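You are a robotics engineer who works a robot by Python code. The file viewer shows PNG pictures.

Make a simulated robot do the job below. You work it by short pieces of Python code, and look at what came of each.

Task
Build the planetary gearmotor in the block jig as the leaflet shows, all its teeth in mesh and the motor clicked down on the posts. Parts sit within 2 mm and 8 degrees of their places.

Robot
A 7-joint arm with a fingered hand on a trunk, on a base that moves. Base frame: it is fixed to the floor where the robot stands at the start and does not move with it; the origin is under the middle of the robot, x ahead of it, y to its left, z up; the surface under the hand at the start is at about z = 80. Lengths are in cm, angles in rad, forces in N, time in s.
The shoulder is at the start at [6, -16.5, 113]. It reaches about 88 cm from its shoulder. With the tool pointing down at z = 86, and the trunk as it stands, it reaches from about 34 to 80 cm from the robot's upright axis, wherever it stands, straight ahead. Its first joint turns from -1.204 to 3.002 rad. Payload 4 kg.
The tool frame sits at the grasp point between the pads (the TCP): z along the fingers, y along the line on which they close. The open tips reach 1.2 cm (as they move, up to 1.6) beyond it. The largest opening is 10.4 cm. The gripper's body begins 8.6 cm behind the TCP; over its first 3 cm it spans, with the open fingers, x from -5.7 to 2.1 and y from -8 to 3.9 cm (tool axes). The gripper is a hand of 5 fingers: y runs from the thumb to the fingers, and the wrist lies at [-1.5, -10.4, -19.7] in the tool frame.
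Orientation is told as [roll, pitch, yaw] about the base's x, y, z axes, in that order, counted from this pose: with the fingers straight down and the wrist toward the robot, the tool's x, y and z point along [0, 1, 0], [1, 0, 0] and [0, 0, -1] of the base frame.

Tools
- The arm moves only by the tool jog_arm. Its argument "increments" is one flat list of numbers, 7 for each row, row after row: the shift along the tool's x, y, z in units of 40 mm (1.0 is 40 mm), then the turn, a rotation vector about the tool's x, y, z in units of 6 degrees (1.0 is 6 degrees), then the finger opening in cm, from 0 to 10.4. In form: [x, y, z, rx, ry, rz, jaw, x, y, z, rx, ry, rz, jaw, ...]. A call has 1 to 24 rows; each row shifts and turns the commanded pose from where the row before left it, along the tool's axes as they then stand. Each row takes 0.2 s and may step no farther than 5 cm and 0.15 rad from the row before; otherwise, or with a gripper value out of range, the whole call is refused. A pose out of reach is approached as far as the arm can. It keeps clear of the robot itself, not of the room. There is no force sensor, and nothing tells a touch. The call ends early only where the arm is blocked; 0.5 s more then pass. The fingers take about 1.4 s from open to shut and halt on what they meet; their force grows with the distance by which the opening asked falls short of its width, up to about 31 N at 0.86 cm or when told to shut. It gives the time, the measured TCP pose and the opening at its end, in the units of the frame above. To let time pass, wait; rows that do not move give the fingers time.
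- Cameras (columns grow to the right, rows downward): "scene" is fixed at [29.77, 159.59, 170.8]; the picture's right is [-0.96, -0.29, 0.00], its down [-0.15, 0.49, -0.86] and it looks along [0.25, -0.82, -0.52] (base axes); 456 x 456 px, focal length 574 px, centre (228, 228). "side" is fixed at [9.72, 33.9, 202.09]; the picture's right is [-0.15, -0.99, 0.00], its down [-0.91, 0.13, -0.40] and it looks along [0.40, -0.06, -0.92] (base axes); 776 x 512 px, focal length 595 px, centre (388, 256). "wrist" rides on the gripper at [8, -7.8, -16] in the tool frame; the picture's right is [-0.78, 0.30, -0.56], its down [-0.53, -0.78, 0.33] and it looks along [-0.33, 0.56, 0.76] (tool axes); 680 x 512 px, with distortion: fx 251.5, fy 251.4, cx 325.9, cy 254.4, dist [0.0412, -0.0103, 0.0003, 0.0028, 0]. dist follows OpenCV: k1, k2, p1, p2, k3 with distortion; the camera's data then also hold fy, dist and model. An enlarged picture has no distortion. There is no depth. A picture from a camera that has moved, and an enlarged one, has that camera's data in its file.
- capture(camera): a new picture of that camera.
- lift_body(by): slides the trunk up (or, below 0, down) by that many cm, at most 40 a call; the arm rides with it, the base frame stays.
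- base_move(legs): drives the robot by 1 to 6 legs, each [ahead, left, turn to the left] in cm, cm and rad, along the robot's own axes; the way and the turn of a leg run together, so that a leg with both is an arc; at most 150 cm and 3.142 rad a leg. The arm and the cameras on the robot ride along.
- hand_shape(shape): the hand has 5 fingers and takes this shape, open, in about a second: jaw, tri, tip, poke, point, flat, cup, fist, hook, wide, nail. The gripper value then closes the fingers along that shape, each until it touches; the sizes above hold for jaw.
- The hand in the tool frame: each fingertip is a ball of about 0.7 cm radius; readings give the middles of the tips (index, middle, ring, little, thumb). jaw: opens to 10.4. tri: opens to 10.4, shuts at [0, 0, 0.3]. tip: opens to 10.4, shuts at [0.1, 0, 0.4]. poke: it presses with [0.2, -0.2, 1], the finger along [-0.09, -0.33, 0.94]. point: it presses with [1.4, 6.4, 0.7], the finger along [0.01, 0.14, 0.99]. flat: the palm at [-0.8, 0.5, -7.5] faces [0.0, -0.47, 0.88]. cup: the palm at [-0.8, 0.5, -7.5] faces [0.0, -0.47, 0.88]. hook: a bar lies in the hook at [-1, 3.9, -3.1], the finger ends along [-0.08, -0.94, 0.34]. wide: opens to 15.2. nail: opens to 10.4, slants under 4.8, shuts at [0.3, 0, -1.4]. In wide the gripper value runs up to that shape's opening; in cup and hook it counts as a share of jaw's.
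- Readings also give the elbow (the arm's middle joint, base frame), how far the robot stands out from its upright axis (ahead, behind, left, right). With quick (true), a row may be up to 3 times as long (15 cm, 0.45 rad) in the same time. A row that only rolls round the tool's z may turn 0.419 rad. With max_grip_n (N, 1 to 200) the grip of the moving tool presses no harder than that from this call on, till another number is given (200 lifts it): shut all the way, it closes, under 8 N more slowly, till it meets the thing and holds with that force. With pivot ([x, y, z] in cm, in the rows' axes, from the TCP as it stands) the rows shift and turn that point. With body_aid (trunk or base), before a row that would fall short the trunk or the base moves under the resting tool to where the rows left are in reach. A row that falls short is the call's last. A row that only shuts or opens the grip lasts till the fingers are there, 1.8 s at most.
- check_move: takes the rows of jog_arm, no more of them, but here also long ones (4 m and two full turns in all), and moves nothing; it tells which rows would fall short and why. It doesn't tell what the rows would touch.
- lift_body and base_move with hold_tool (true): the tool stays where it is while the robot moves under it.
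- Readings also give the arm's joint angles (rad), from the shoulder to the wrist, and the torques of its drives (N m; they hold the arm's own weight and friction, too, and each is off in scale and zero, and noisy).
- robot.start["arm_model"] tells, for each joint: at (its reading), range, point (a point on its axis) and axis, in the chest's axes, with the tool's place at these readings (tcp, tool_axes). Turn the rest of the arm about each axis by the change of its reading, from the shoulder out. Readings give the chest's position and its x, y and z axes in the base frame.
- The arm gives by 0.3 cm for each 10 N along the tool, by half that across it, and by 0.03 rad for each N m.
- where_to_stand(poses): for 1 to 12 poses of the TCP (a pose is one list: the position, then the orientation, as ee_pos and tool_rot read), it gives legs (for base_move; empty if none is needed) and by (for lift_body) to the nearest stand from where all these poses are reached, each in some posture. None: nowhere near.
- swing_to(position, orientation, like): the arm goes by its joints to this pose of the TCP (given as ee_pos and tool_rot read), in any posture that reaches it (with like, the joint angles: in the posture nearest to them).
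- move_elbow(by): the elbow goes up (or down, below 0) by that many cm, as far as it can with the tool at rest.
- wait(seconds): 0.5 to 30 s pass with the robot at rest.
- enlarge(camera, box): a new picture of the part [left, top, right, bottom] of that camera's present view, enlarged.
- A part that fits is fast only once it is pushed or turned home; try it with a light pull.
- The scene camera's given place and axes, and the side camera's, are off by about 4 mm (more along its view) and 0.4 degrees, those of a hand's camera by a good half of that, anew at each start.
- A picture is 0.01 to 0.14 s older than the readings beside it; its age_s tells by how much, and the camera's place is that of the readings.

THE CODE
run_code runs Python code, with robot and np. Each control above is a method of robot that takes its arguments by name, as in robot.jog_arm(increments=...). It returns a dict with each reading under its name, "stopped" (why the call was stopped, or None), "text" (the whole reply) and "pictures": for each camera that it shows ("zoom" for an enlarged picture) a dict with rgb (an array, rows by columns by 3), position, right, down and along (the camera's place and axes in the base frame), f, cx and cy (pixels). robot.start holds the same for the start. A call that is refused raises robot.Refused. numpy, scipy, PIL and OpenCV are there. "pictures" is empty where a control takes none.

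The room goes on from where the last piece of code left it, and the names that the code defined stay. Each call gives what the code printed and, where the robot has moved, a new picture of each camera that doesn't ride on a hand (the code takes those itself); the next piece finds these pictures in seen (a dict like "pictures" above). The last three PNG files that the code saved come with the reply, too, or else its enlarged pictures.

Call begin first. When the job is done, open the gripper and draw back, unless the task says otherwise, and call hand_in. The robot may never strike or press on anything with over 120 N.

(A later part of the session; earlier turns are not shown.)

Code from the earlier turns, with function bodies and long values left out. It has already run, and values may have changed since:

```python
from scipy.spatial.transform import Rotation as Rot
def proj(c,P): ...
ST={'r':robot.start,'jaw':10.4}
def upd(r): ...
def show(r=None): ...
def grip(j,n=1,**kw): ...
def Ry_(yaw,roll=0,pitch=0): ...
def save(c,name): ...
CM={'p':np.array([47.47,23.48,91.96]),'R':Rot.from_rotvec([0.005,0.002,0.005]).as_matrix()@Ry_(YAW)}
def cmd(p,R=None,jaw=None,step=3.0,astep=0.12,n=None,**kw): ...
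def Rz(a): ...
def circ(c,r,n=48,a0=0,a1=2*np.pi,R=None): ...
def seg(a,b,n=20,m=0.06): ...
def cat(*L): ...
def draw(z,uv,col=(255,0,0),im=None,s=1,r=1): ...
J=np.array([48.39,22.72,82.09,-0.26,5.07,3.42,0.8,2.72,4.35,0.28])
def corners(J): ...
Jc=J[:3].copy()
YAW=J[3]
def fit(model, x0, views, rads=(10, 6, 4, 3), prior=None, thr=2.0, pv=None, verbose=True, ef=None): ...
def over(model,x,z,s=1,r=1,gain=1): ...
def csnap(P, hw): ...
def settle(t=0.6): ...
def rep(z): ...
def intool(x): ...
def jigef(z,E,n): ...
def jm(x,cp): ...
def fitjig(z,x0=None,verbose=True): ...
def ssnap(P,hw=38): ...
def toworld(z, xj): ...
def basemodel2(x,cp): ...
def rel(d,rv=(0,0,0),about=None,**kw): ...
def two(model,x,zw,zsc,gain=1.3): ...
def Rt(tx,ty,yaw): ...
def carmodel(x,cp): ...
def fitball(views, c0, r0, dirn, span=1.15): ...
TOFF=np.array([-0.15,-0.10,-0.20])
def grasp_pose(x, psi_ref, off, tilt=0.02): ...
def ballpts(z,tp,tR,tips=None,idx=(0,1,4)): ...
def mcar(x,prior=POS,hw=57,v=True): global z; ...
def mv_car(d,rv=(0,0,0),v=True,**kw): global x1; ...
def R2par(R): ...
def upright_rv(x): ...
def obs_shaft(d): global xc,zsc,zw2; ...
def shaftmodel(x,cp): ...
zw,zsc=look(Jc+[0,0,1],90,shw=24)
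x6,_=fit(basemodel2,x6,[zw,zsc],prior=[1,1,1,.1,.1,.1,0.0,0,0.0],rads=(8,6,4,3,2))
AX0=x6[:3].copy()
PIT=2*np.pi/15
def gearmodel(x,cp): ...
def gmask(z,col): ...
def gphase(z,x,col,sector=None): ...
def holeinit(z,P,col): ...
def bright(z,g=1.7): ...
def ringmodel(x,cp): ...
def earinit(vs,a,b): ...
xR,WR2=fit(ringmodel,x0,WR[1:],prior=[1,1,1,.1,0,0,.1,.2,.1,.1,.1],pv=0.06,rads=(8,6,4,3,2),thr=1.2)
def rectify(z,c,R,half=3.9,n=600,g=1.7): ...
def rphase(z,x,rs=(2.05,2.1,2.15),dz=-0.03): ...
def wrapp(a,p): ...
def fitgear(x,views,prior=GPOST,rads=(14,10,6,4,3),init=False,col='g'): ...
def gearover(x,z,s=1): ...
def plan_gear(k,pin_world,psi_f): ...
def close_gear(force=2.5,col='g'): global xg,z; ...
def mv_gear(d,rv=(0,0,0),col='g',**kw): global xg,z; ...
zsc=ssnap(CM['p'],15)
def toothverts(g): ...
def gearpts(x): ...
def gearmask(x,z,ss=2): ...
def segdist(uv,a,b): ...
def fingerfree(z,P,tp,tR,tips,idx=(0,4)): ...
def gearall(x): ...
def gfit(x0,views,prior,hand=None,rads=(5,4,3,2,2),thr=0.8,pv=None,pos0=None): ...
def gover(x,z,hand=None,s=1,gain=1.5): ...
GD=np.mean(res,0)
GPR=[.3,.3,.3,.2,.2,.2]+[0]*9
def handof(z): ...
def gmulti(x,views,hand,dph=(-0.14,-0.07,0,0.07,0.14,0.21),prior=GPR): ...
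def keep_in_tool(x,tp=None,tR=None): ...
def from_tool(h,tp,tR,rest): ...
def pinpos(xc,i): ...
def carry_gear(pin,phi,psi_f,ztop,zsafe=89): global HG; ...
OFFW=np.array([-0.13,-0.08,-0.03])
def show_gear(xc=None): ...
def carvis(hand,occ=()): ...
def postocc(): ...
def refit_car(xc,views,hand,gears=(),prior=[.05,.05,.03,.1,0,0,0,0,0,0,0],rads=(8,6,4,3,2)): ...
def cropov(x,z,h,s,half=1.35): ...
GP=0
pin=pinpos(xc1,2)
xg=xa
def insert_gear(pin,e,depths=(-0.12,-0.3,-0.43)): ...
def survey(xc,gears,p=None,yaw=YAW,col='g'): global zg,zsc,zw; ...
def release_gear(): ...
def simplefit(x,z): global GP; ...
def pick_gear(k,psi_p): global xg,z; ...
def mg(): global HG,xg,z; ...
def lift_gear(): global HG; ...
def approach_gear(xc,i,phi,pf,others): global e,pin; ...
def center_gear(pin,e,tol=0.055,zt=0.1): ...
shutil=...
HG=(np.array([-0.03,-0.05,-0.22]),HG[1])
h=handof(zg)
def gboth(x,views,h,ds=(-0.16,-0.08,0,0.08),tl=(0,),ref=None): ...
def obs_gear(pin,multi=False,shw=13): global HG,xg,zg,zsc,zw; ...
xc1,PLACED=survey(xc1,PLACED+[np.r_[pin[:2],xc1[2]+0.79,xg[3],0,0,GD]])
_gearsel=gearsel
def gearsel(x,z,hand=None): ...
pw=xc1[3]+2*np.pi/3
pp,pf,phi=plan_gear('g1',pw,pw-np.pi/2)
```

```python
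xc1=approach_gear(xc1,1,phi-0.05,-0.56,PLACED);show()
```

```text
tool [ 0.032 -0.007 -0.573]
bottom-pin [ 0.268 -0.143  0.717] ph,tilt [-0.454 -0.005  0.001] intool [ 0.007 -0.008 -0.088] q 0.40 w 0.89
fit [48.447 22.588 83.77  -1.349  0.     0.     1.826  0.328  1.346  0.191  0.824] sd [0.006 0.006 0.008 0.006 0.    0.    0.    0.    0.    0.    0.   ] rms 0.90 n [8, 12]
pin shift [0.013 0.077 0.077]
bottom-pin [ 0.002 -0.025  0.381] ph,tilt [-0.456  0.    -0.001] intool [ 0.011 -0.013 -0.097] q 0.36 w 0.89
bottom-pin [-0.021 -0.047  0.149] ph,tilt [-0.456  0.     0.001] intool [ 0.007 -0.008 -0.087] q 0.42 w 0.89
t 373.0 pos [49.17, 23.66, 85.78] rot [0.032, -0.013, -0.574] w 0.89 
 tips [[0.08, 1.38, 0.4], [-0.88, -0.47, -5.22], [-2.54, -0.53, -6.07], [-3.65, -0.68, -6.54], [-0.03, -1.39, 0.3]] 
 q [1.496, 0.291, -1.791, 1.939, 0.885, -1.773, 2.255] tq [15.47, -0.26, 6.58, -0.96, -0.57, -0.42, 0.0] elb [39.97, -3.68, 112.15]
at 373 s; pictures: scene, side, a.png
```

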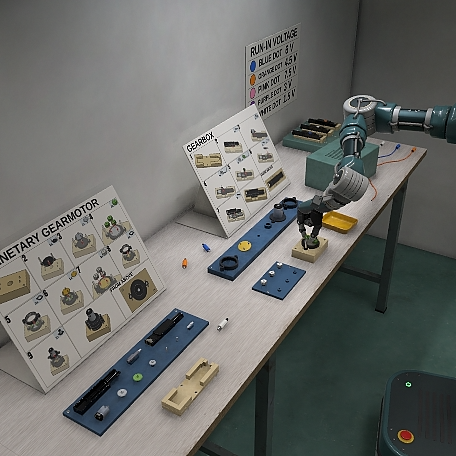

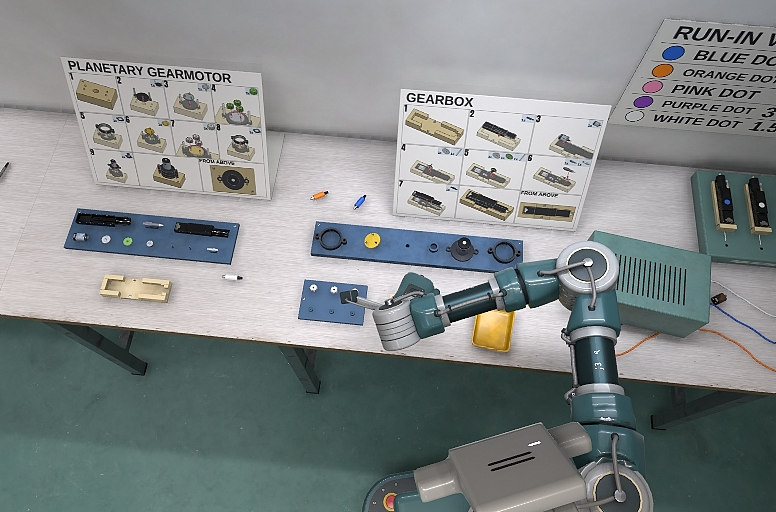

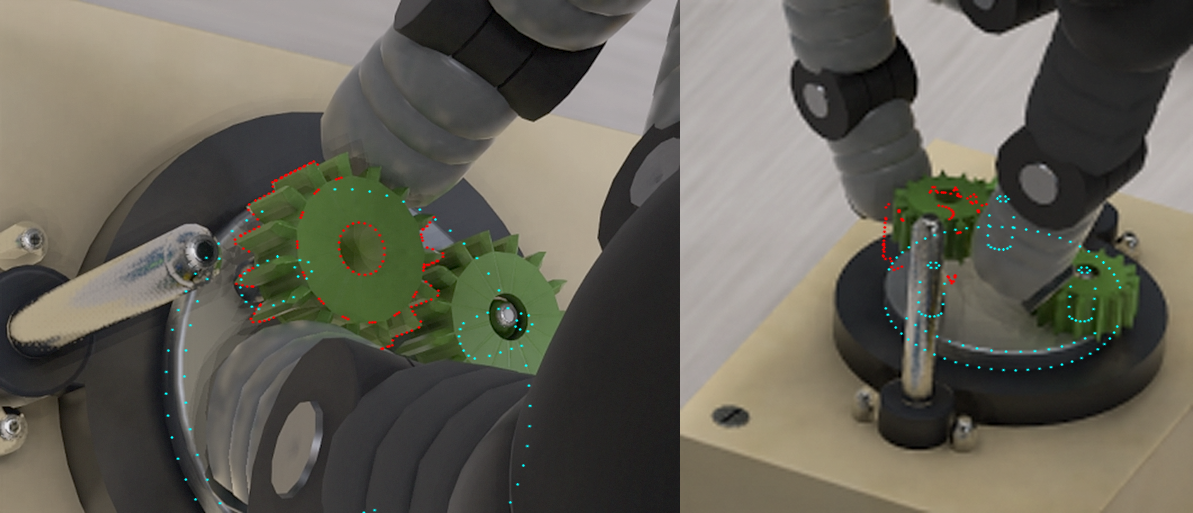

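```python
print(ST['xj'],zg['tp'],CM['p'],ST['r']['ee_pos'])
z=csnap(Jc+[0,0,1.5],110)
x0=J[:4]+np.r_[CM['p']-np.array(ST['r']['ee_pos']),0];print(x0)
xj2=fitjig(z,x0)
im=draw(z,proj(z,jm(ST['xj'],0)[0]),(255,0,0),s=1.6);im=draw(z,proj(z,jm(xj2,0)[0]),(0,255,0),im,s=1.6);save(im,'a.png')
```

```text
[48.122 22.711 82.963 -0.256] [49.413 23.408 85.403] [49.056 23.572 85.597] [49.17, 23.66, 85.78]
[48.365 22.459 82.586 -0.256]
fit [48.123 22.713 82.972 -0.255] sd [0.004 0.007 0.018 0.001] rms 0.37 n [53]
at 373 s; pictures: a.png
```

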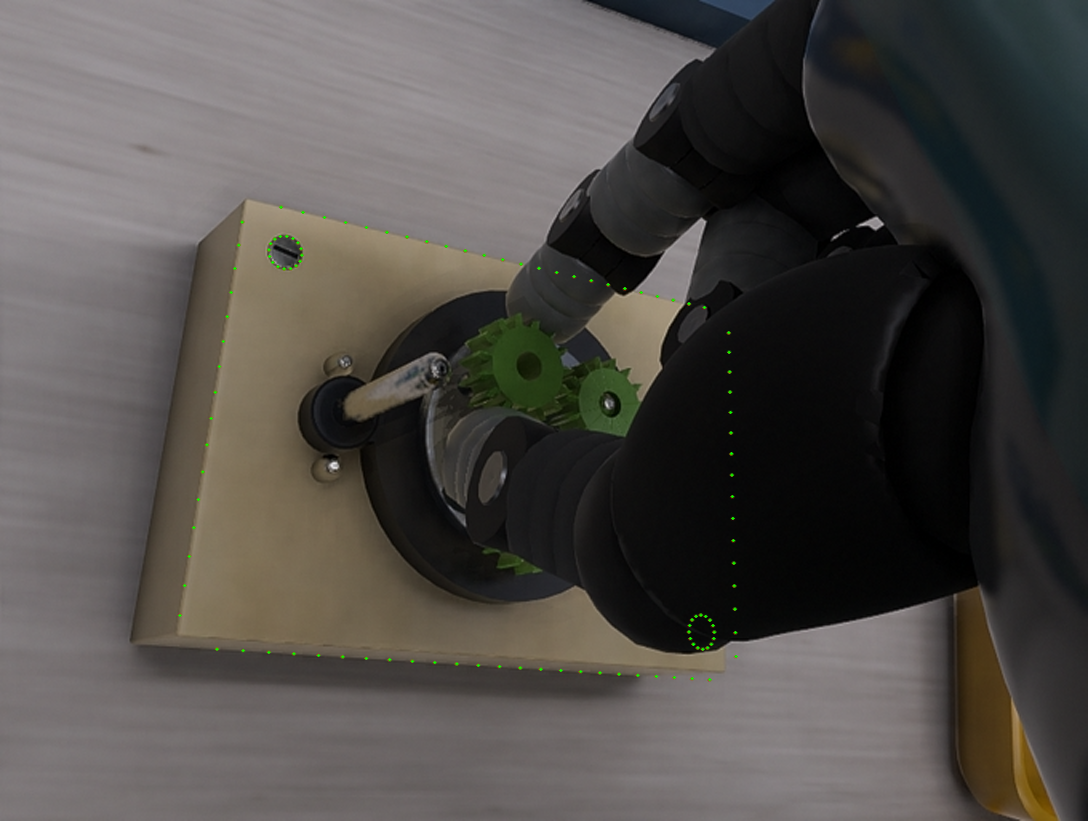

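```python
def jm_sil(x,cp,full=False):
    Jx=np.r_[x[:4],J[4:]];C=corners(Jx);R=Rz(x[3]);c=x[:3];L=[];dz=np.array([0,0,-2.538])
    for i in range(4):
        A,B=C[i],C[(i+1)%4];m=(A+B)/2;nrm=(m-c)/np.linalg.norm(m-c);k=24 if i%2==0 else 16
        s_=(cp-m)@nrm
        if s_>0:
            L.append(seg(A+dz,B+dz,k))
            if full and s_>2.0: L.append(seg(A,B,k))
        else: L.append(seg(A,B,k))
    L+=[circ(c+R@np.array([J[7],J[8],0.02]),J[9],16),circ(c+R@np.array([-J[7],-J[8],0.02]),J[9],16)]
    return cat(*L)
def fitjig(z,x0=None,verbose=True):
    x0=J[:4]+np.r_[np.array(z['cp'])-z['rp'],0];cp0=z['position']
    x=fit(lambda x,cp:jm_sil(np.r_[x0[:2],x[2:]]*0+x,cp0+x[:3]-x0[:3]),x0,[z],prior=[.12,.12,.08,.006],rads=(12,8,5),ef=jigef,verbose=False)[0]
    x1=x.copy()
    x=fit(lambda x,cp:jm_sil(x,cp0+x[:3]-x1[:3],True),x,[z],prior=[.12,.12,.08,.006],rads=(3,2.5,2),ef=jigef,verbose=verbose)[0]
    if np.abs(x-x0)[:3].max()>0.3: print('JIG FIT ODD',x-x0)
    return x
xj2=fitjig(z);save(draw(z,proj(z,jm_sil(xj2,z['position'],True)[0]),(0,255,0),s=1.6),'b.png')
xc1=np.r_[48.43,22.515,83.70,-1.352,0,0,xc1[6:]];pin=pinpos(xc1,1)
HG=(HG[0]+[0,0,-0.03],HG[1]);e=obs_gear(pin,True);show_gear(xc1)
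```

```text
fit [48.246 22.584 82.584 -0.256] sd [0.003 0.007 0.017 0.001] rms 0.56 n [64]
bottom-pin [-0.142  0.142  0.589] ph,tilt [-0.454  0.004 -0.   ] intool [ 0.023 -0.025 -0.124] q 0.42 w 0.89
at 373 s; pictures: b.png, a.png
```

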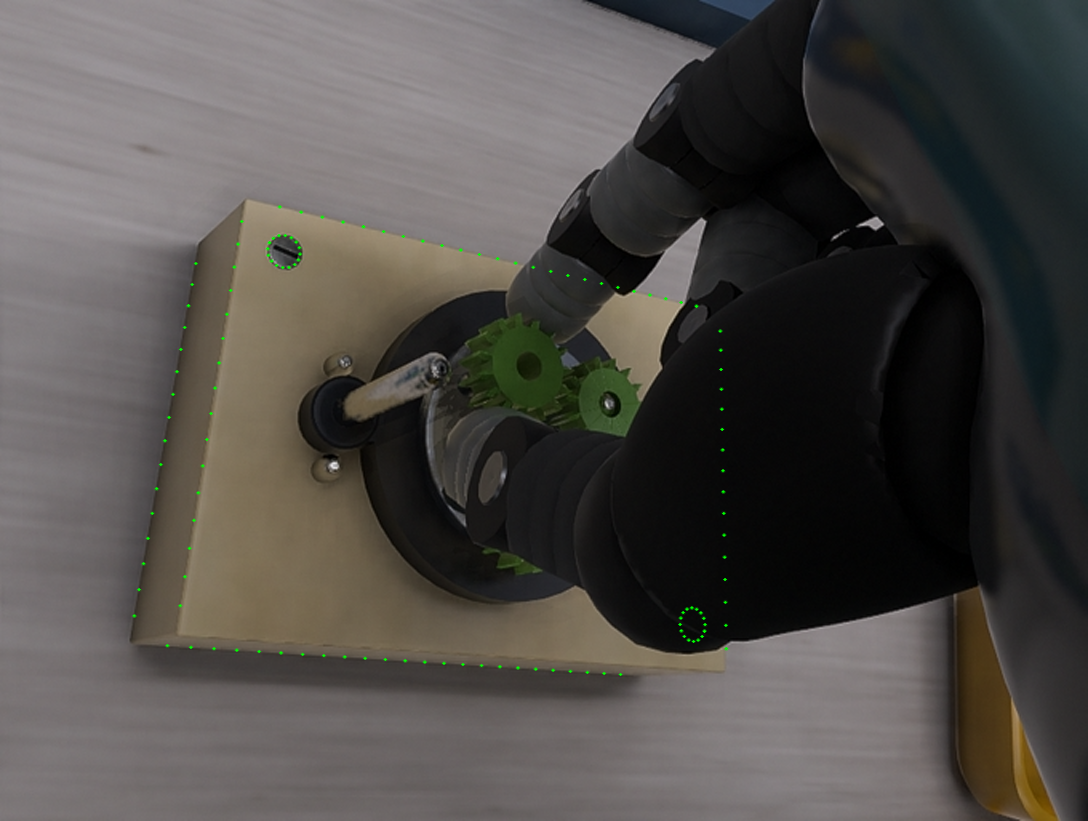

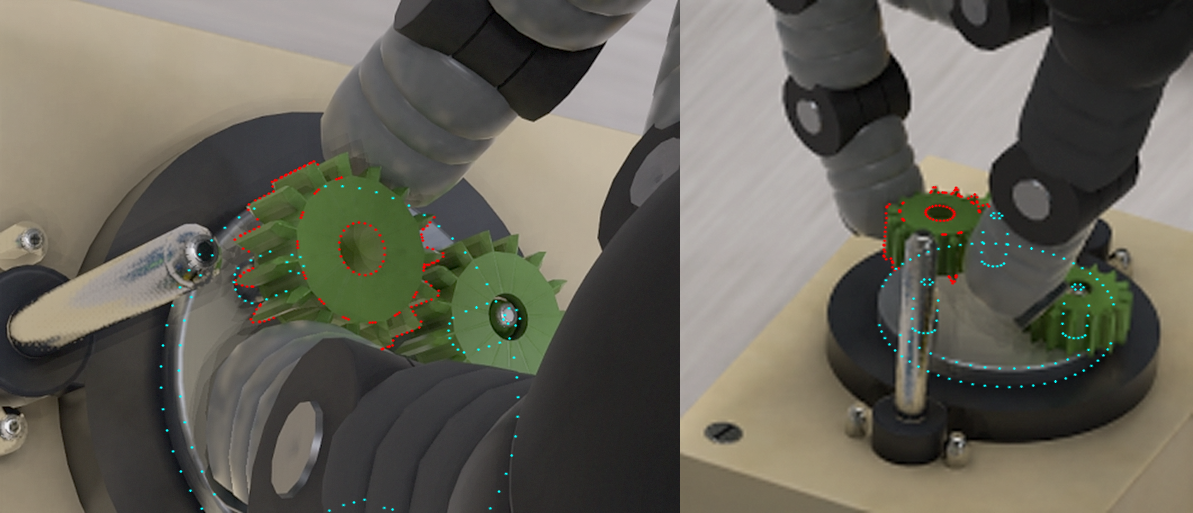

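```python
rel(np.r_[-0.9*e[:2],0.25-e[2]],step=0.3);settle(0.5);e=obs_gear(pin)
rel(np.r_[-0.7*e[:2],0.12-e[2]],step=0.3);settle(0.5);e=obs_gear(pin)
e=center_gear(pin,e,0.065)
def insert_gear(pin,e,depths=(-0.14,-0.3,-0.42)):
    for dz in depths:
        rel(np.r_[np.clip(-0.5*e[:2],-0.05,0.05),max(dz-e[2],-0.3)],step=0.15);settle(0.5);e=obs_gear(pin)
        if e[2]-dz>0.15 or np.hypot(*xg[4:6])>0.12 or ST['q']<0.22: print('halt');return e,False
    return e,True
if np.hypot(*e[:2])<0.08: e,ok=insert_gear(pin,e)
show_gear(xc1);show()
```

```text
bottom-pin [ 0.063 -0.019  0.248] ph,tilt [-0.454  0.007  0.   ] intool [ 0.02  -0.022 -0.119] q 0.38 w 0.89
bottom-pin [-0.014  0.031  0.113] ph,tilt [-0.448 -0.001  0.   ] intool [ 0.01  -0.027 -0.114] q 0.43 w 0.9
bottom-pin [-0.023 -0.068 -0.118] ph,tilt [-0.448  0.003 -0.   ] intool [ 0.016 -0.032 -0.124] q 0.40 w 0.9
bottom-pin [-0.062  0.049 -0.331] ph,tilt [-0.45   0.027 -0.02 ] intool [ 0.011 -0.028 -0.128] q 0.33 w 0.9
bottom-pin [-0.047  0.021 -0.388] ph,tilt [-0.449  0.003 -0.002] intool [ 0.029 -0.042 -0.149] q 0.40 w 0.9
t 379.3 pos [49.29, 23.51, 84.92] rot [0.029, -0.012, -0.572] w 0.9 
 tips [[0.08, 1.38, 0.4], [-0.88, -0.47, -5.22], [-2.54, -0.53, -6.07], [-3.65, -0.68, -6.54], [-0.03, -1.39, 0.3]] 
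 q [1.478, 0.293, -1.805, 1.93, 0.864, -1.761, 2.257] tq [15.36, 0.11, 6.69, -0.97, -0.62, -0.41, -0.01] elb [40.1, -3.97, 111.32]
at 379 s; pictures: scene, side, a.png
```

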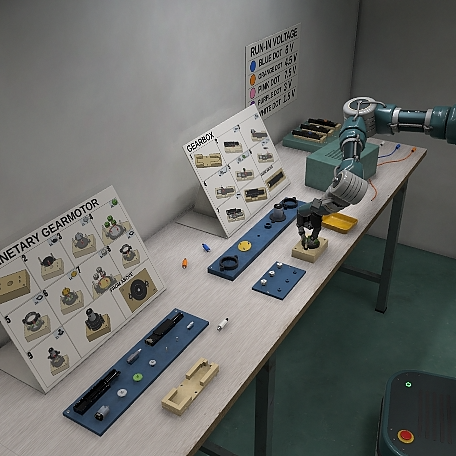

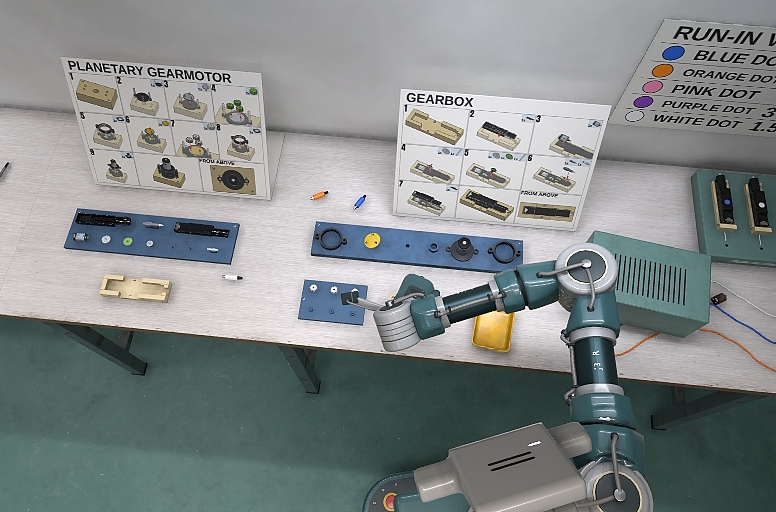

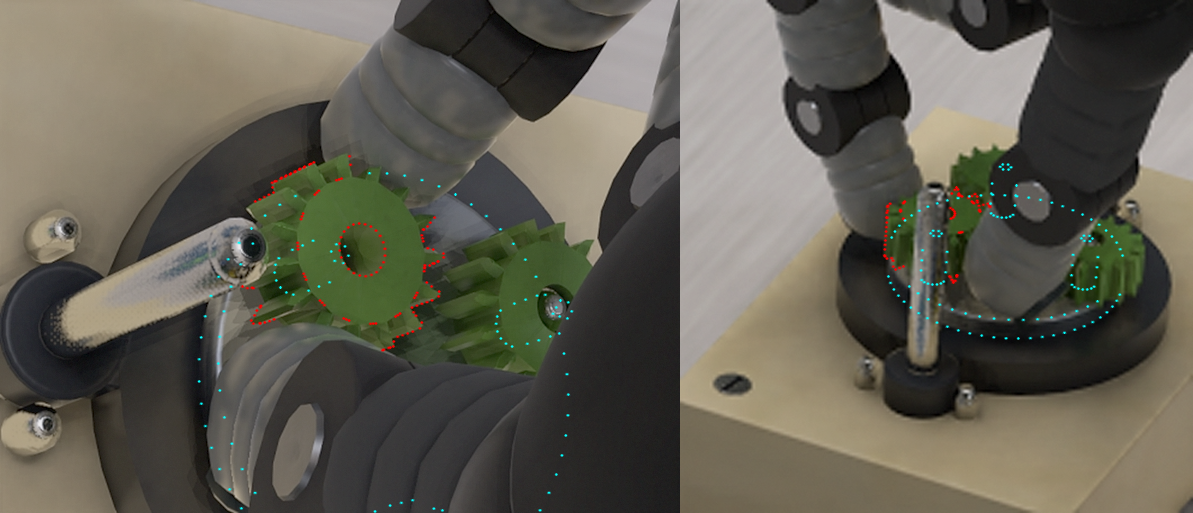

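```python
def release_gear(j=2.05):
    rel([0,0,0.03]);grip(1.6);grip(j);settle(0.7);rel([0,0,1.5],step=0.4);rel([0,0,3],step=1.5)
release_gear();xc1,PLACED=survey(xc1,PLACED+[np.r_[pin[:2],xc1[2]+0.79,xg[3],0,0,GD]])
x6,_=fit(basemodel2,x6,[zw,zsc],prior=[1,1,1,.1,.1,.1,0.0,0,0.0],rads=(8,6,4,3,2));print(x6[:3]-AX0)
```

```text
gear r 1.379 th 182.1 height 0.767 tilt [ 0.002 -0.002] mesh err deg 10.6 q 0.39
gear r 1.344 th -62.0 height 0.774 tilt [ 0.    -0.003] mesh err deg 3.1 q 0.49
gear r 1.326 th 60.0 height 0.761 tilt [-0.002 -0.012] mesh err deg 0.8 q 0.50
fit [48.42  22.504 83.657 -1.352  0.     0.     1.826  0.328  1.346  0.191  0.824] sd [0.004 0.003 0.008 0.1   0.    0.    0.    0.    0.    0.    0.   ] rms 0.61 n [23, 4]
fit [48.439 22.518 83.405 -0.246  0.004  0.005  0.999  3.25   0.233] sd [0.002 0.003 0.005 0.001 0.001 0.001 0.    0.    0.   ] rms 0.64 n [73, 48]
[-0.01  -0.012 -0.001]
at 386 s; pictures: scene, side, a.png
```

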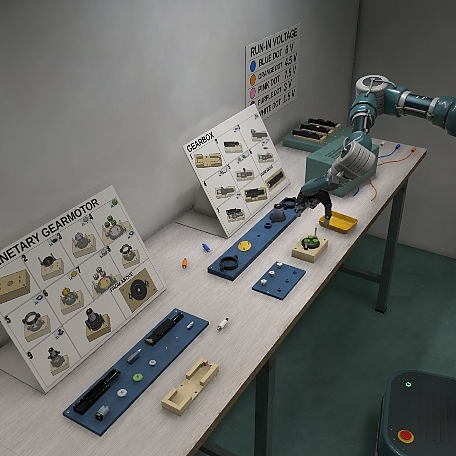

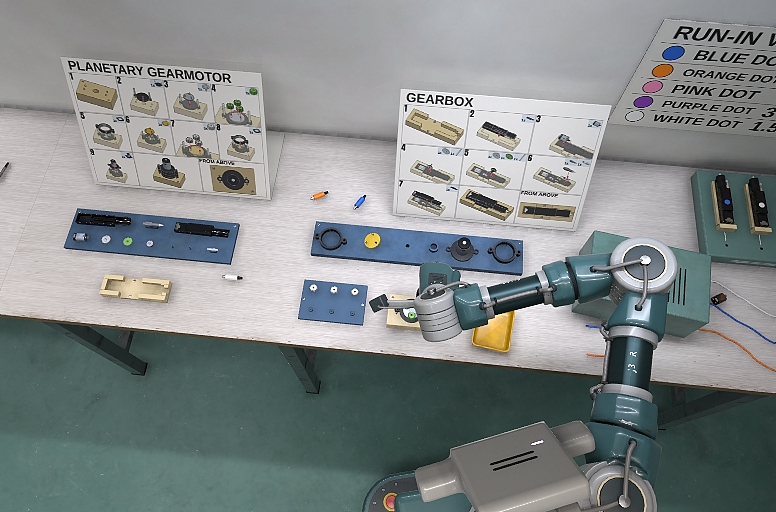

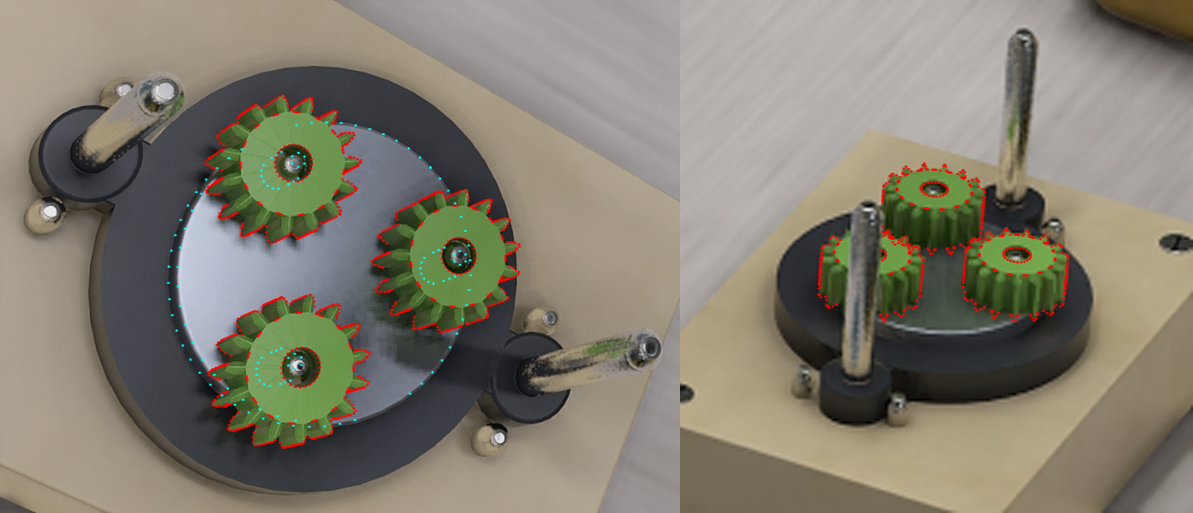

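```python
AX0=x6[:3].copy();BYAW=-0.252;xc1[:3]=[48.425,22.51,83.70]
def meshrep(gs,c=None):
    c=AX0 if c is None else c;o=[]
    for x in gs:
        d=x[:3]-c;th=np.arctan2(d[1],d[0])-BYAW;o.append((round(np.degrees(th),1),round(np.degrees(wrapp(x[3]-BYAW+1.8*th,PIT)),1)))
    return o
print(meshrep(PLACED))
def where():
    global zw
    z=csnap(Jc+[0,0,1.0],100);ST['xj']=fitjig(z,None,False);zw=toworld(z,ST['xj']);return zw['tp'],zw['tR']
def goto_world(p,R=None,**kw):
    tp,tR=where();return cmd(CM['p']+np.array(p)-tp,R,**kw)
g=PLACED[0];al=np.arctan2(*(g[:2]-AX0[:2])[::-1]);ur=np.array([np.cos(al),np.sin(al),0]);ut=np.array([-np.sin(al),np.cos(al),0])
grip(5.5);Rg=Ry_(al-np.pi);th=np.array([0,-3.5,0.3])+TOFF+[0,-0.05,0];show()
T0=np.r_[g[:2],84.3]+ur*1.95+ut*0.08
cmd(T0-Rg@th+[0,0,4]+OFFW,Rg,step=1.5);settle();goto_world(T0-Rg@th+[0,0,1],step=1);settle();goto_world(T0-Rg@th,step=0.4);settle()
def thumbview():
    global zg,zsc
    tp,tR=where();zg=toworld(csnap(g[:3],45),ST['xj']);zsc=ssnap(g[:3],15);h=handof(zg)
    x,q=gmulti(g,[zg],h,(-0.21,-0.14,-0.07,0,0.07,0.14),prior=[.1,.1,.02,.2,.02,.02]+[0]*9)
    tc=tp+tR@th-g[:3];print('thumb radial %.2f tang %.2f z %.2f'%(tc@ur,tc@ut,tc[2]),meshrep([x]),'q %.2f'%q)
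    save(np.hstack([draw(zg,ballpts(zg,tp,tR,idx=(4,)),(0,255,255),gover(x,zg,h)),draw(zsc,ballpts(zsc,tp,tR,idx=(4,)),(0,255,255),gover(x,zsc,h,s=513/456),s=513/456)]),'a.png');return tc,x
tc,x=thumbview()
```

```text
[(np.float64(182.0), np.float64(9.9)), (np.float64(-62.8), np.float64(1.3)), (np.float64(59.8), np.float64(0.1))]
t 387.9 pos [48.92, 19.78, 89.64] rot [-0.004, 0.0, -0.254] w 5.43 
 tips [[0.02, 3.37, 0.47], [-0.9, -0.3, -4.83], [-2.51, -0.65, -5.66], [-3.73, -0.81, -6.19], [-0.03, -3.53, 0.36]] 
 q [1.6, 0.497, -1.81, 2.112, 0.866, -1.588, 1.936] tq [14.59, -0.09, 6.77, -1.24, -0.72, -0.19, -0.04] elb [37.76, -10.45, 115.93]
thumb radial 1.83 tang 0.02 z -0.18 [(np.float64(181.8), np.float64(9.7))] q 0.56
at 393 s; pictures: scene, side, a.png
```

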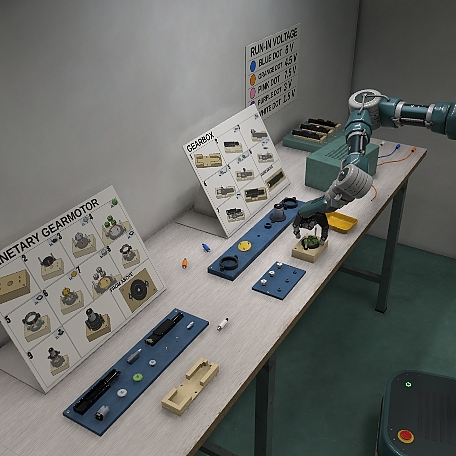

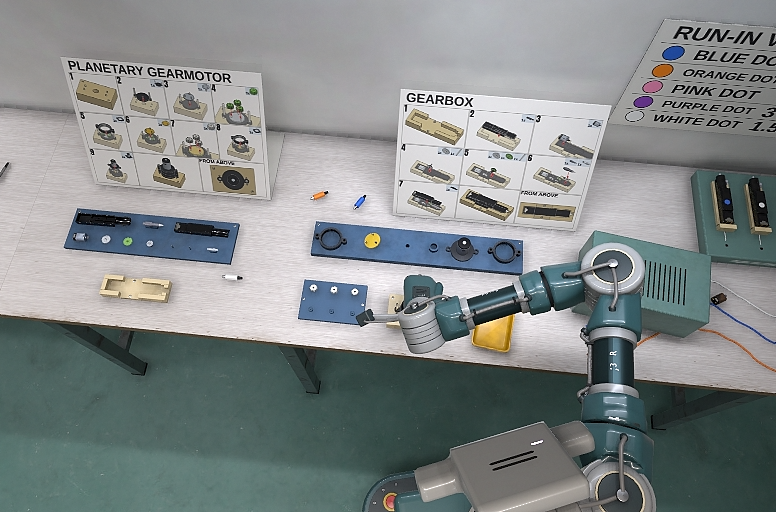

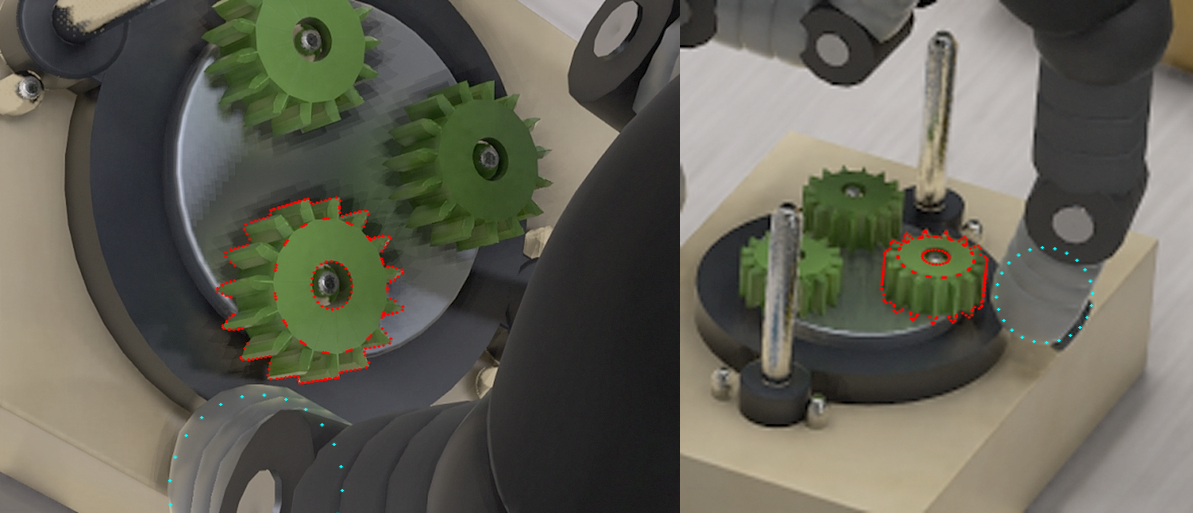

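```python
def geartrack():
    global g
    tc,x=thumbview();return tc,meshrep([x])[0][1]
rel(-ur*0.22+ut*0.06,step=0.1);settle(0.5);tc,me=geartrack()
for i in range(5):
    if abs(me)<3: break
    rel(-ut*np.clip(0.835*np.radians(me)*0.7,-0.1,0.1)-ur*np.clip(tc@ur-1.56,-0.05,0.05),step=0.05);settle(0.5);tc,me=geartrack()
rel(ur*0.4,step=0.15);settle(0.5);tc,me=geartrack()
```

```text
thumb radial 1.72 tang 0.09 z -0.21 [(np.float64(181.6), np.float64(9.3))] q 0.57
thumb radial 1.64 tang -0.04 z -0.19 [(np.float64(181.2), np.float64(8.6))] q 0.59
thumb radial 1.63 tang -0.02 z -0.19 [(np.float64(181.5), np.float64(9.3))] q 0.58
thumb radial 1.58 tang -0.06 z -0.22 [(np.float64(181.1), np.float64(2.6))] q 0.18
thumb radial 1.94 tang -0.08 z -0.20 [(np.float64(182.3), np.float64(-6.2))] q 0.21
at 400 s; pictures: scene, side, a.png
```

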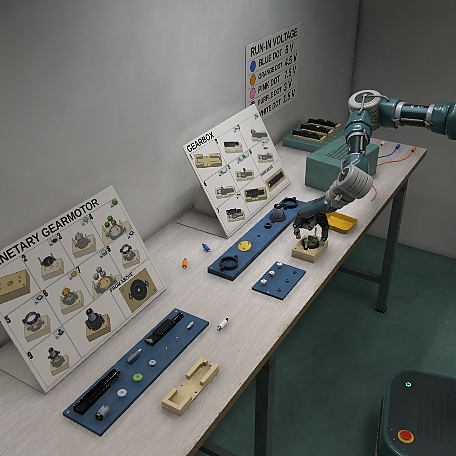

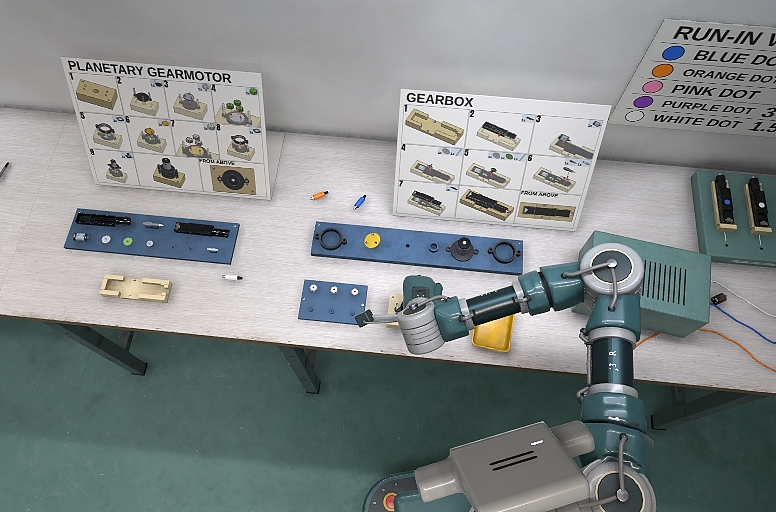

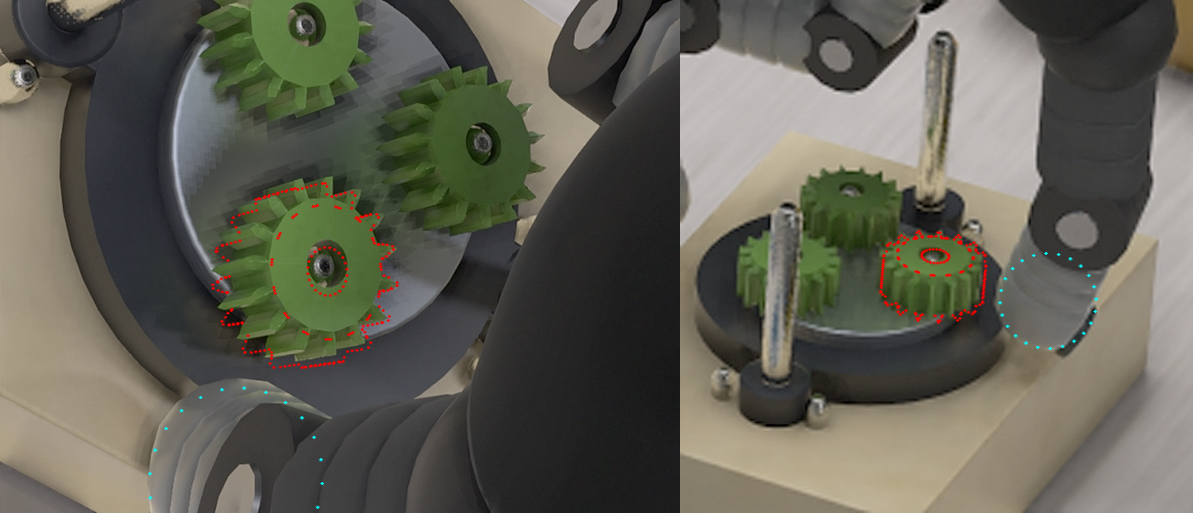

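```python
def refind(g,z,h=None):
    global GP
    GP=1
    try: x8,_=fit(gearmodel,g[:8],[z],prior=[.2,.2,0.001,0,0,0,0,0],rads=(14,10,6,4,3),thr=1.0,verbose=False)
    finally: GP=0
    x=np.r_[x8[:4],0,0,GD]
    return gmulti(x,[z],h,(-0.21,-0.14,-0.07,0,0.07,0.14),prior=[.1,.1,.02,.2,.02,.02]+[0]*9)
def allgears(gs):
    global zg,zw
    tp,tR=where();zg=toworld(csnap(np.mean([x[:3] for x in gs],0),55),ST['xj']);h=handof(zg)
    r=[refind(x,zg,h) for x in gs];gs=[a for a,b in r];c=np.mean([x[:3] for x in gs],0)
    print([(float(a),float(b)) for a,b in meshrep(gs,c)],[round(b,2) for a,b in r],'centre',c-AX0)
    im=bright(zg,1.3).astype(np.uint8)
    for x in gs: im=draw(zg,proj(zg,gearall(x)[0][gearsel(x,zg,h)[0]]),im=im,r=0.6)
    save(im,'a.png');return gs
PLACED=allgears(PLACED)
```

```text
[(180.1, 8.1), (-61.2, 4.3), (59.9, 0.3)] [np.float64(0.67), np.float64(0.43), np.float64(0.65)] centre [ 0.018 -0.017  1.054]
at 400 s; pictures: a.png
```

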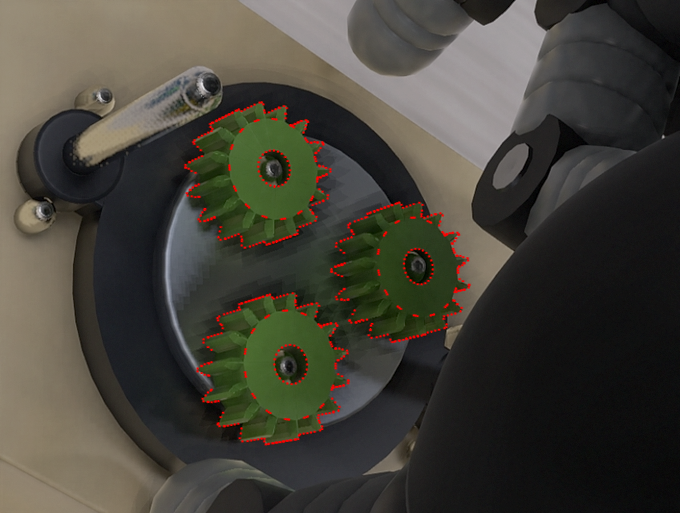

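```python
def tpos():
    tp,tR=where();tc=tp+tR@th-PLACED[0][:3];print('thumb radial %.2f tang %.2f'%(tc@ur,tc@ut));return tc
tc=tpos();rel(ur*(1.72-tc@ur)+ut*(0.08-tc@ut),step=0.15);settle(0.5)
tc=tpos();rel(ur*(1.57-tc@ur),step=0.1);settle(0.5);tc=tpos();PLACED=allgears(PLACED)
for i in range(4):
    me=meshrep(PLACED,np.mean([x[:3] for x in PLACED],0))[0][1]
    if me<3.5: break
    rel(-ut*0.07-ur*np.clip(tc@ur-1.58,-0.03,0.04));settle(0.5);tc=tpos();PLACED=allgears(PLACED)
rel(ur*0.4,step=0.15);settle(0.5);PLACED=allgears(PLACED)
```

```text
thumb radial 2.03 tang -0.06
thumb radial 1.69 tang 0.04
thumb radial 1.57 tang 0.00
[(179.0, 8.7), (-61.9, 2.4), (59.7, -1.3)] [np.float64(0.64), np.float64(0.49), np.float64(0.61)] centre [ 0.066 -0.004  1.049]
thumb radial 1.69 tang -0.01
[(178.9, 6.9), (-61.8, 2.7), (59.8, -1.3)] [np.float64(0.67), np.float64(0.49), np.float64(0.63)] centre [ 0.071 -0.011  1.049]
thumb radial 1.66 tang -0.14
[(178.9, 6.6), (-61.8, 2.7), (59.8, -1.3)] [np.float64(0.61), np.float64(0.48), np.float64(0.63)] centre [ 0.067 -0.006  1.048]
thumb radial 1.60 tang -0.15
[(179.0, 6.3), (-62.0, 2.0), (59.9, -1.3)] [np.float64(0.59), np.float64(0.48), np.float64(0.63)] centre [ 0.071 -0.012  1.039]
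thumb radial 1.61 tang -0.15
[(178.4, 6.1), (-62.3, 1.2), (59.6, -2.2)] [np.float64(0.56), np.float64(0.45), np.float64(0.62)] centre [ 0.072 -0.011  1.037]
[(178.3, 5.7), (-62.2, 1.3), (59.3, -2.8)] [np.float64(0.59), np.float64(0.43), np.float64(0.62)] centre [ 0.073 -0.008  1.041]
at 412 s; pictures: scene, side, a.png
```

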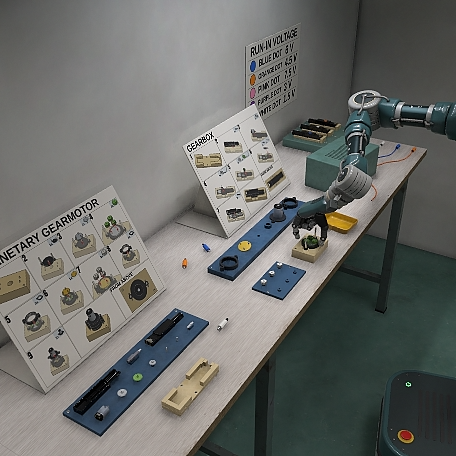

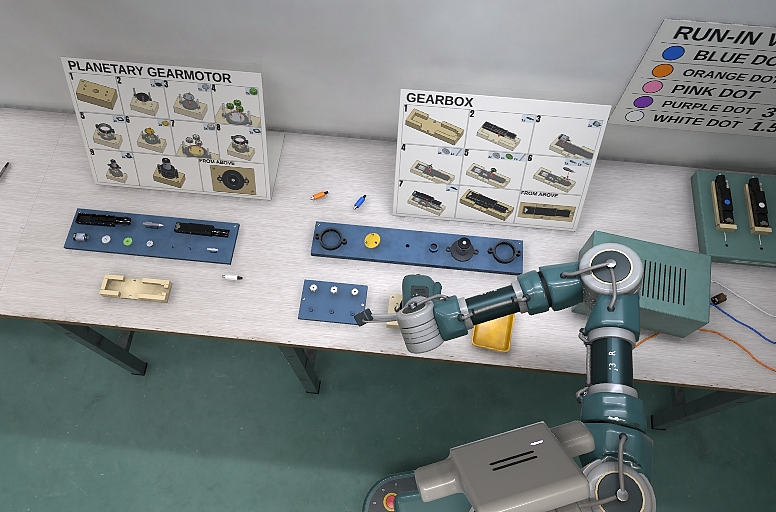

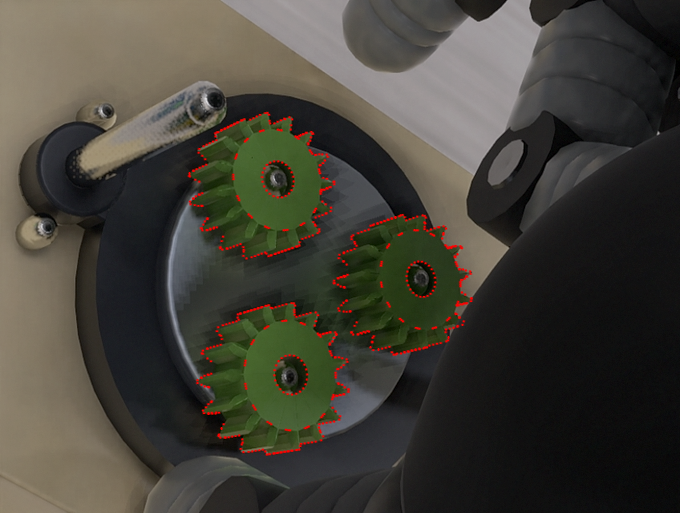

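```python
rel([0,0,5],step=1.2);cmd(Jc+[2,-4,11],Ry_(YAW));upd(robot.hand_shape(shape='tri'));ST['jaw']=6.6
OFFR=np.array([-0.13,0.0,-0.18]);RPOS=[1,1,.3,.1,0,0,0,0,0,0,0];RPOST=[1,1,.3,.1,.1,.1,0,0,0,0,0]
def withhand(model,views,hand,occ=()):
    def m(x,cp):
        r=model(x,cp);P,T=r[:2];z=min(views,key=lambda v:np.linalg.norm(v['position']-cp));ok=r[3].copy() if len(r)>3 else np.ones(len(P),bool)
        if hand is not None:
            ok&=fingerfree(z,P,*hand,idx=(0,1,4))
            tp,tR,_=hand;uv=proj(z,P);k=z['f']/np.linalg.norm(tp-cp)
            if np.linalg.norm(tp-cp)<60:
                im=z['rgb'];A,B=proj(z,[tp+tR@np.array([0.5,-3.9,-4.5]),tp+tR@np.array([1.0,-4.2,-8])]);ok&=segdist(uv,A,B)>1.25*k*1.35
        for A,B,rr in occ:
            ua,ub=proj(z,[A,B]);ok&=segdist(proj(z,P),ua,ub)>rr*z['f']/np.linalg.norm(B-cp)
        return P,T,np.zeros(len(P)),ok
    return m
def mring(x,prior=RPOS,rads=(14,10,6,4,3,2)):
    global z,mm
    z=csnap(x[:3],80);mm=withhand(ringmodel,[z],handof(z));x,_=fit(mm,x,[z],prior=prior,rads=rads,thr=1.0,verbose=False)
    print('w',ST['r']['width'],'intool',intool(x),'yaw,tilt',x[3:6]);return x
def pick_ring(x0):
    R=Ry_(x0[3])@Rot.from_rotvec([-0.02,0,0]).as_matrix()
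    cmd(np.r_[x0[:2],93],R,jaw=6.6,step=2.5);cmd(x0[:3]+[0,0,2.2]+OFFW,step=2);settle();x=mring(np.r_[x0[:3]+OFFW,x0[3:]],rads=(20,14,10,6,4,3,2))
    cmd(x[:3]-R@OFFR+[0,0,0.1],step=0.6);settle()
    for i in range(4):
        x=mring(x);e=intool(x)-OFFR
        if np.abs(e).max()<0.07 or i==3: break
        rel(0.7*R@e);settle()
    return x
xr=pick_ring(xR)
zsc=ssnap(xR[:3],20);tp=CM['p']+xR[:3]-xr[:3]
save(np.hstack([draw(z,ballpts(z,CM['p'],CM['R']),(0,255,255),over(mm,xr,z,gain=1.5)),draw(zsc,ballpts(zsc,tp,CM['R']),(0,255,255),over(ringmodel,xR,zsc,s=513/456),s=513/456)]),'a.png')
```

```text
w 6.71 intool [-0.181 -0.08   2.424] yaw,tilt [-0.257  0.     0.   ]
w 6.71 intool [ 0.097 -0.005 -0.134] yaw,tilt [-0.257  0.     0.   ]
w 6.72 intool [ 0.003 -0.01  -0.185] yaw,tilt [-0.258  0.     0.   ]
w 6.71 intool [-0.118 -0.022 -0.146] yaw,tilt [-0.257  0.     0.   ]
at 424 s; pictures: scene, side, a.png
```

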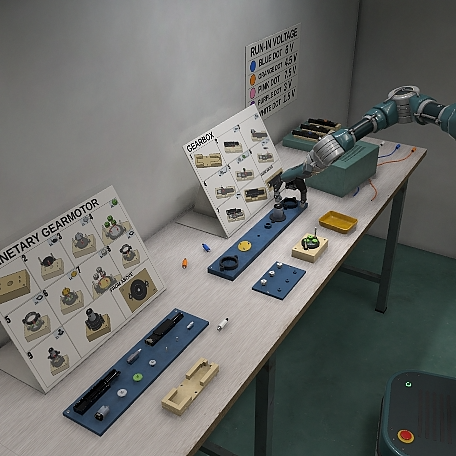

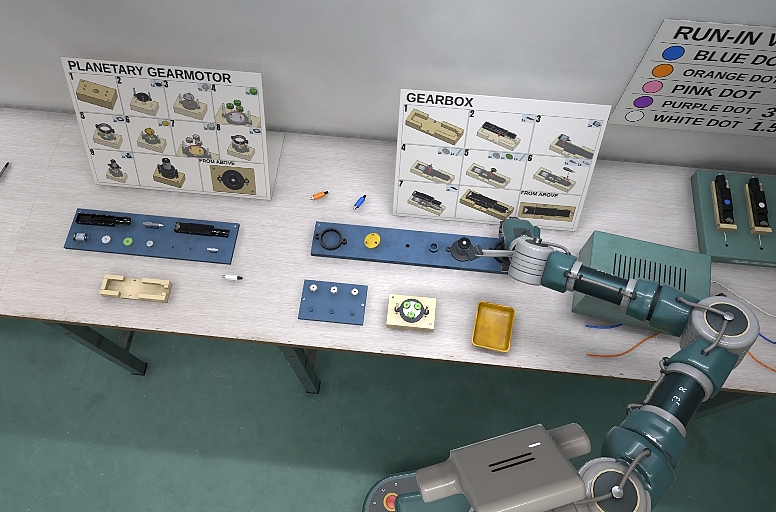

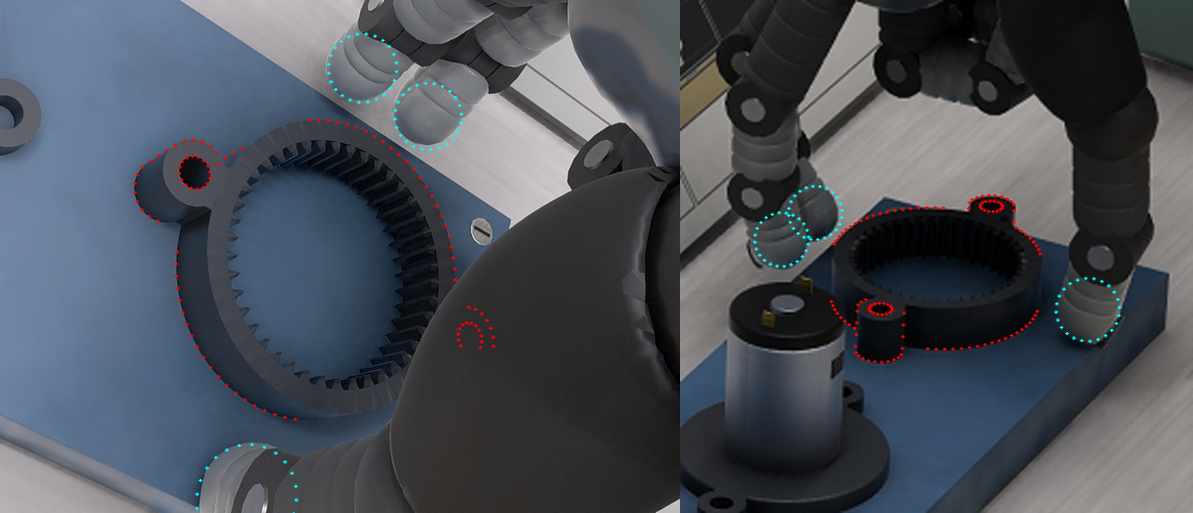

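```python
def lift_ring():
    global xr,HR
    grip(5.7);grip(0,max_grip_n=5);settle(1.2);xr=mring(xr,RPOST)
    HR=keep_in_tool(xr);rel([0,0,0.6],step=0.2);settle(0.8);xr=mring(from_tool(HR,CM['p'],CM['R'],xr[6:]),RPOST)
    HR=keep_in_tool(xr);return ST['r']['width']>4 and abs(HR[0][2]+0.15)<0.2
def obs_ring():
    global xr,HR,zw,zsc,mm
    tp,tR=where();zr=toworld(csnap(CM['p']-[0,0,0.5],75),ST['xj']);zsc=ssnap(tp-[0,0,1],22)
    x=from_tool(HR,tp,tR,xr[6:]);mm=withhand(ringmodel,[zr,zsc],handof(zr),postocc())
    xr,_=fit(mm,x,[zr,zsc],prior=[.2,.2,.1,.05,.05,.05,0,0,0,0,0],rads=(6,4,3,2),thr=1.0,verbose=False);HR=keep_in_tool(xr,tp,tR)
    R=Rt(xr[4],xr[5],xr[3]);E=[xr[:3]+R@[0,s*3.09,-xr[7]]-(AX0+Rz(BYAW)@[0,s*3.09,0]) for s in (1,-1)]
    print('ear bottoms',E[0],E[1],'yaw,tilt',xr[3:6],'intool',HR[0],'tq',ST['r']['joint torques'][:4])
    two(mm,xr,zr,zsc,1.5);return (E[0]+E[1])/2
def refit_base():
    global x6,AX0,BYAW
    m=withhand(basemodel2,[zw,zsc],handof(zw),[(xr[:3],xr[:3]-[0,0,1.2],2.8)] if HELD else [])
    x=fit(m,x6,[zw,zsc],prior=[.1,.1,0,.03,0,0,0,0,0],rads=(6,4,3,2),verbose=False)[0];print('base',x[:4]);return x
if lift_ring():
    R=Rot.from_rotvec(upright_rv(xr)).as_matrix()@CM['R'];R=Rz(BYAW-R2par(R@HR[1])[0])@R
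    cmd(np.r_[CM['p'][:2],91],step=1.2);cmd(np.r_[AX0[:2]-(R@HR[0])[:2]+OFFW[:2],91],R,step=2);cmd(np.r_[CM['p'][:2],88.6],step=1);settle()
    e=obs_ring()
```

```text
w 4.55 intool [-0.118 -0.174 -0.15 ] yaw,tilt [-0.254  0.004 -0.008]
w 4.55 intool [-0.126 -0.178 -0.152] yaw,tilt [-0.25   0.005 -0.008]
ear bottoms [0.147 0.468 4.454] [0.087 0.485 4.566] yaw,tilt [-0.262 -0.013  0.023] intool [-0.021 -0.327 -0.457] tq [14.96, -0.03, 6.85, -0.98]
at 436 s; pictures: scene, side, a.png
```

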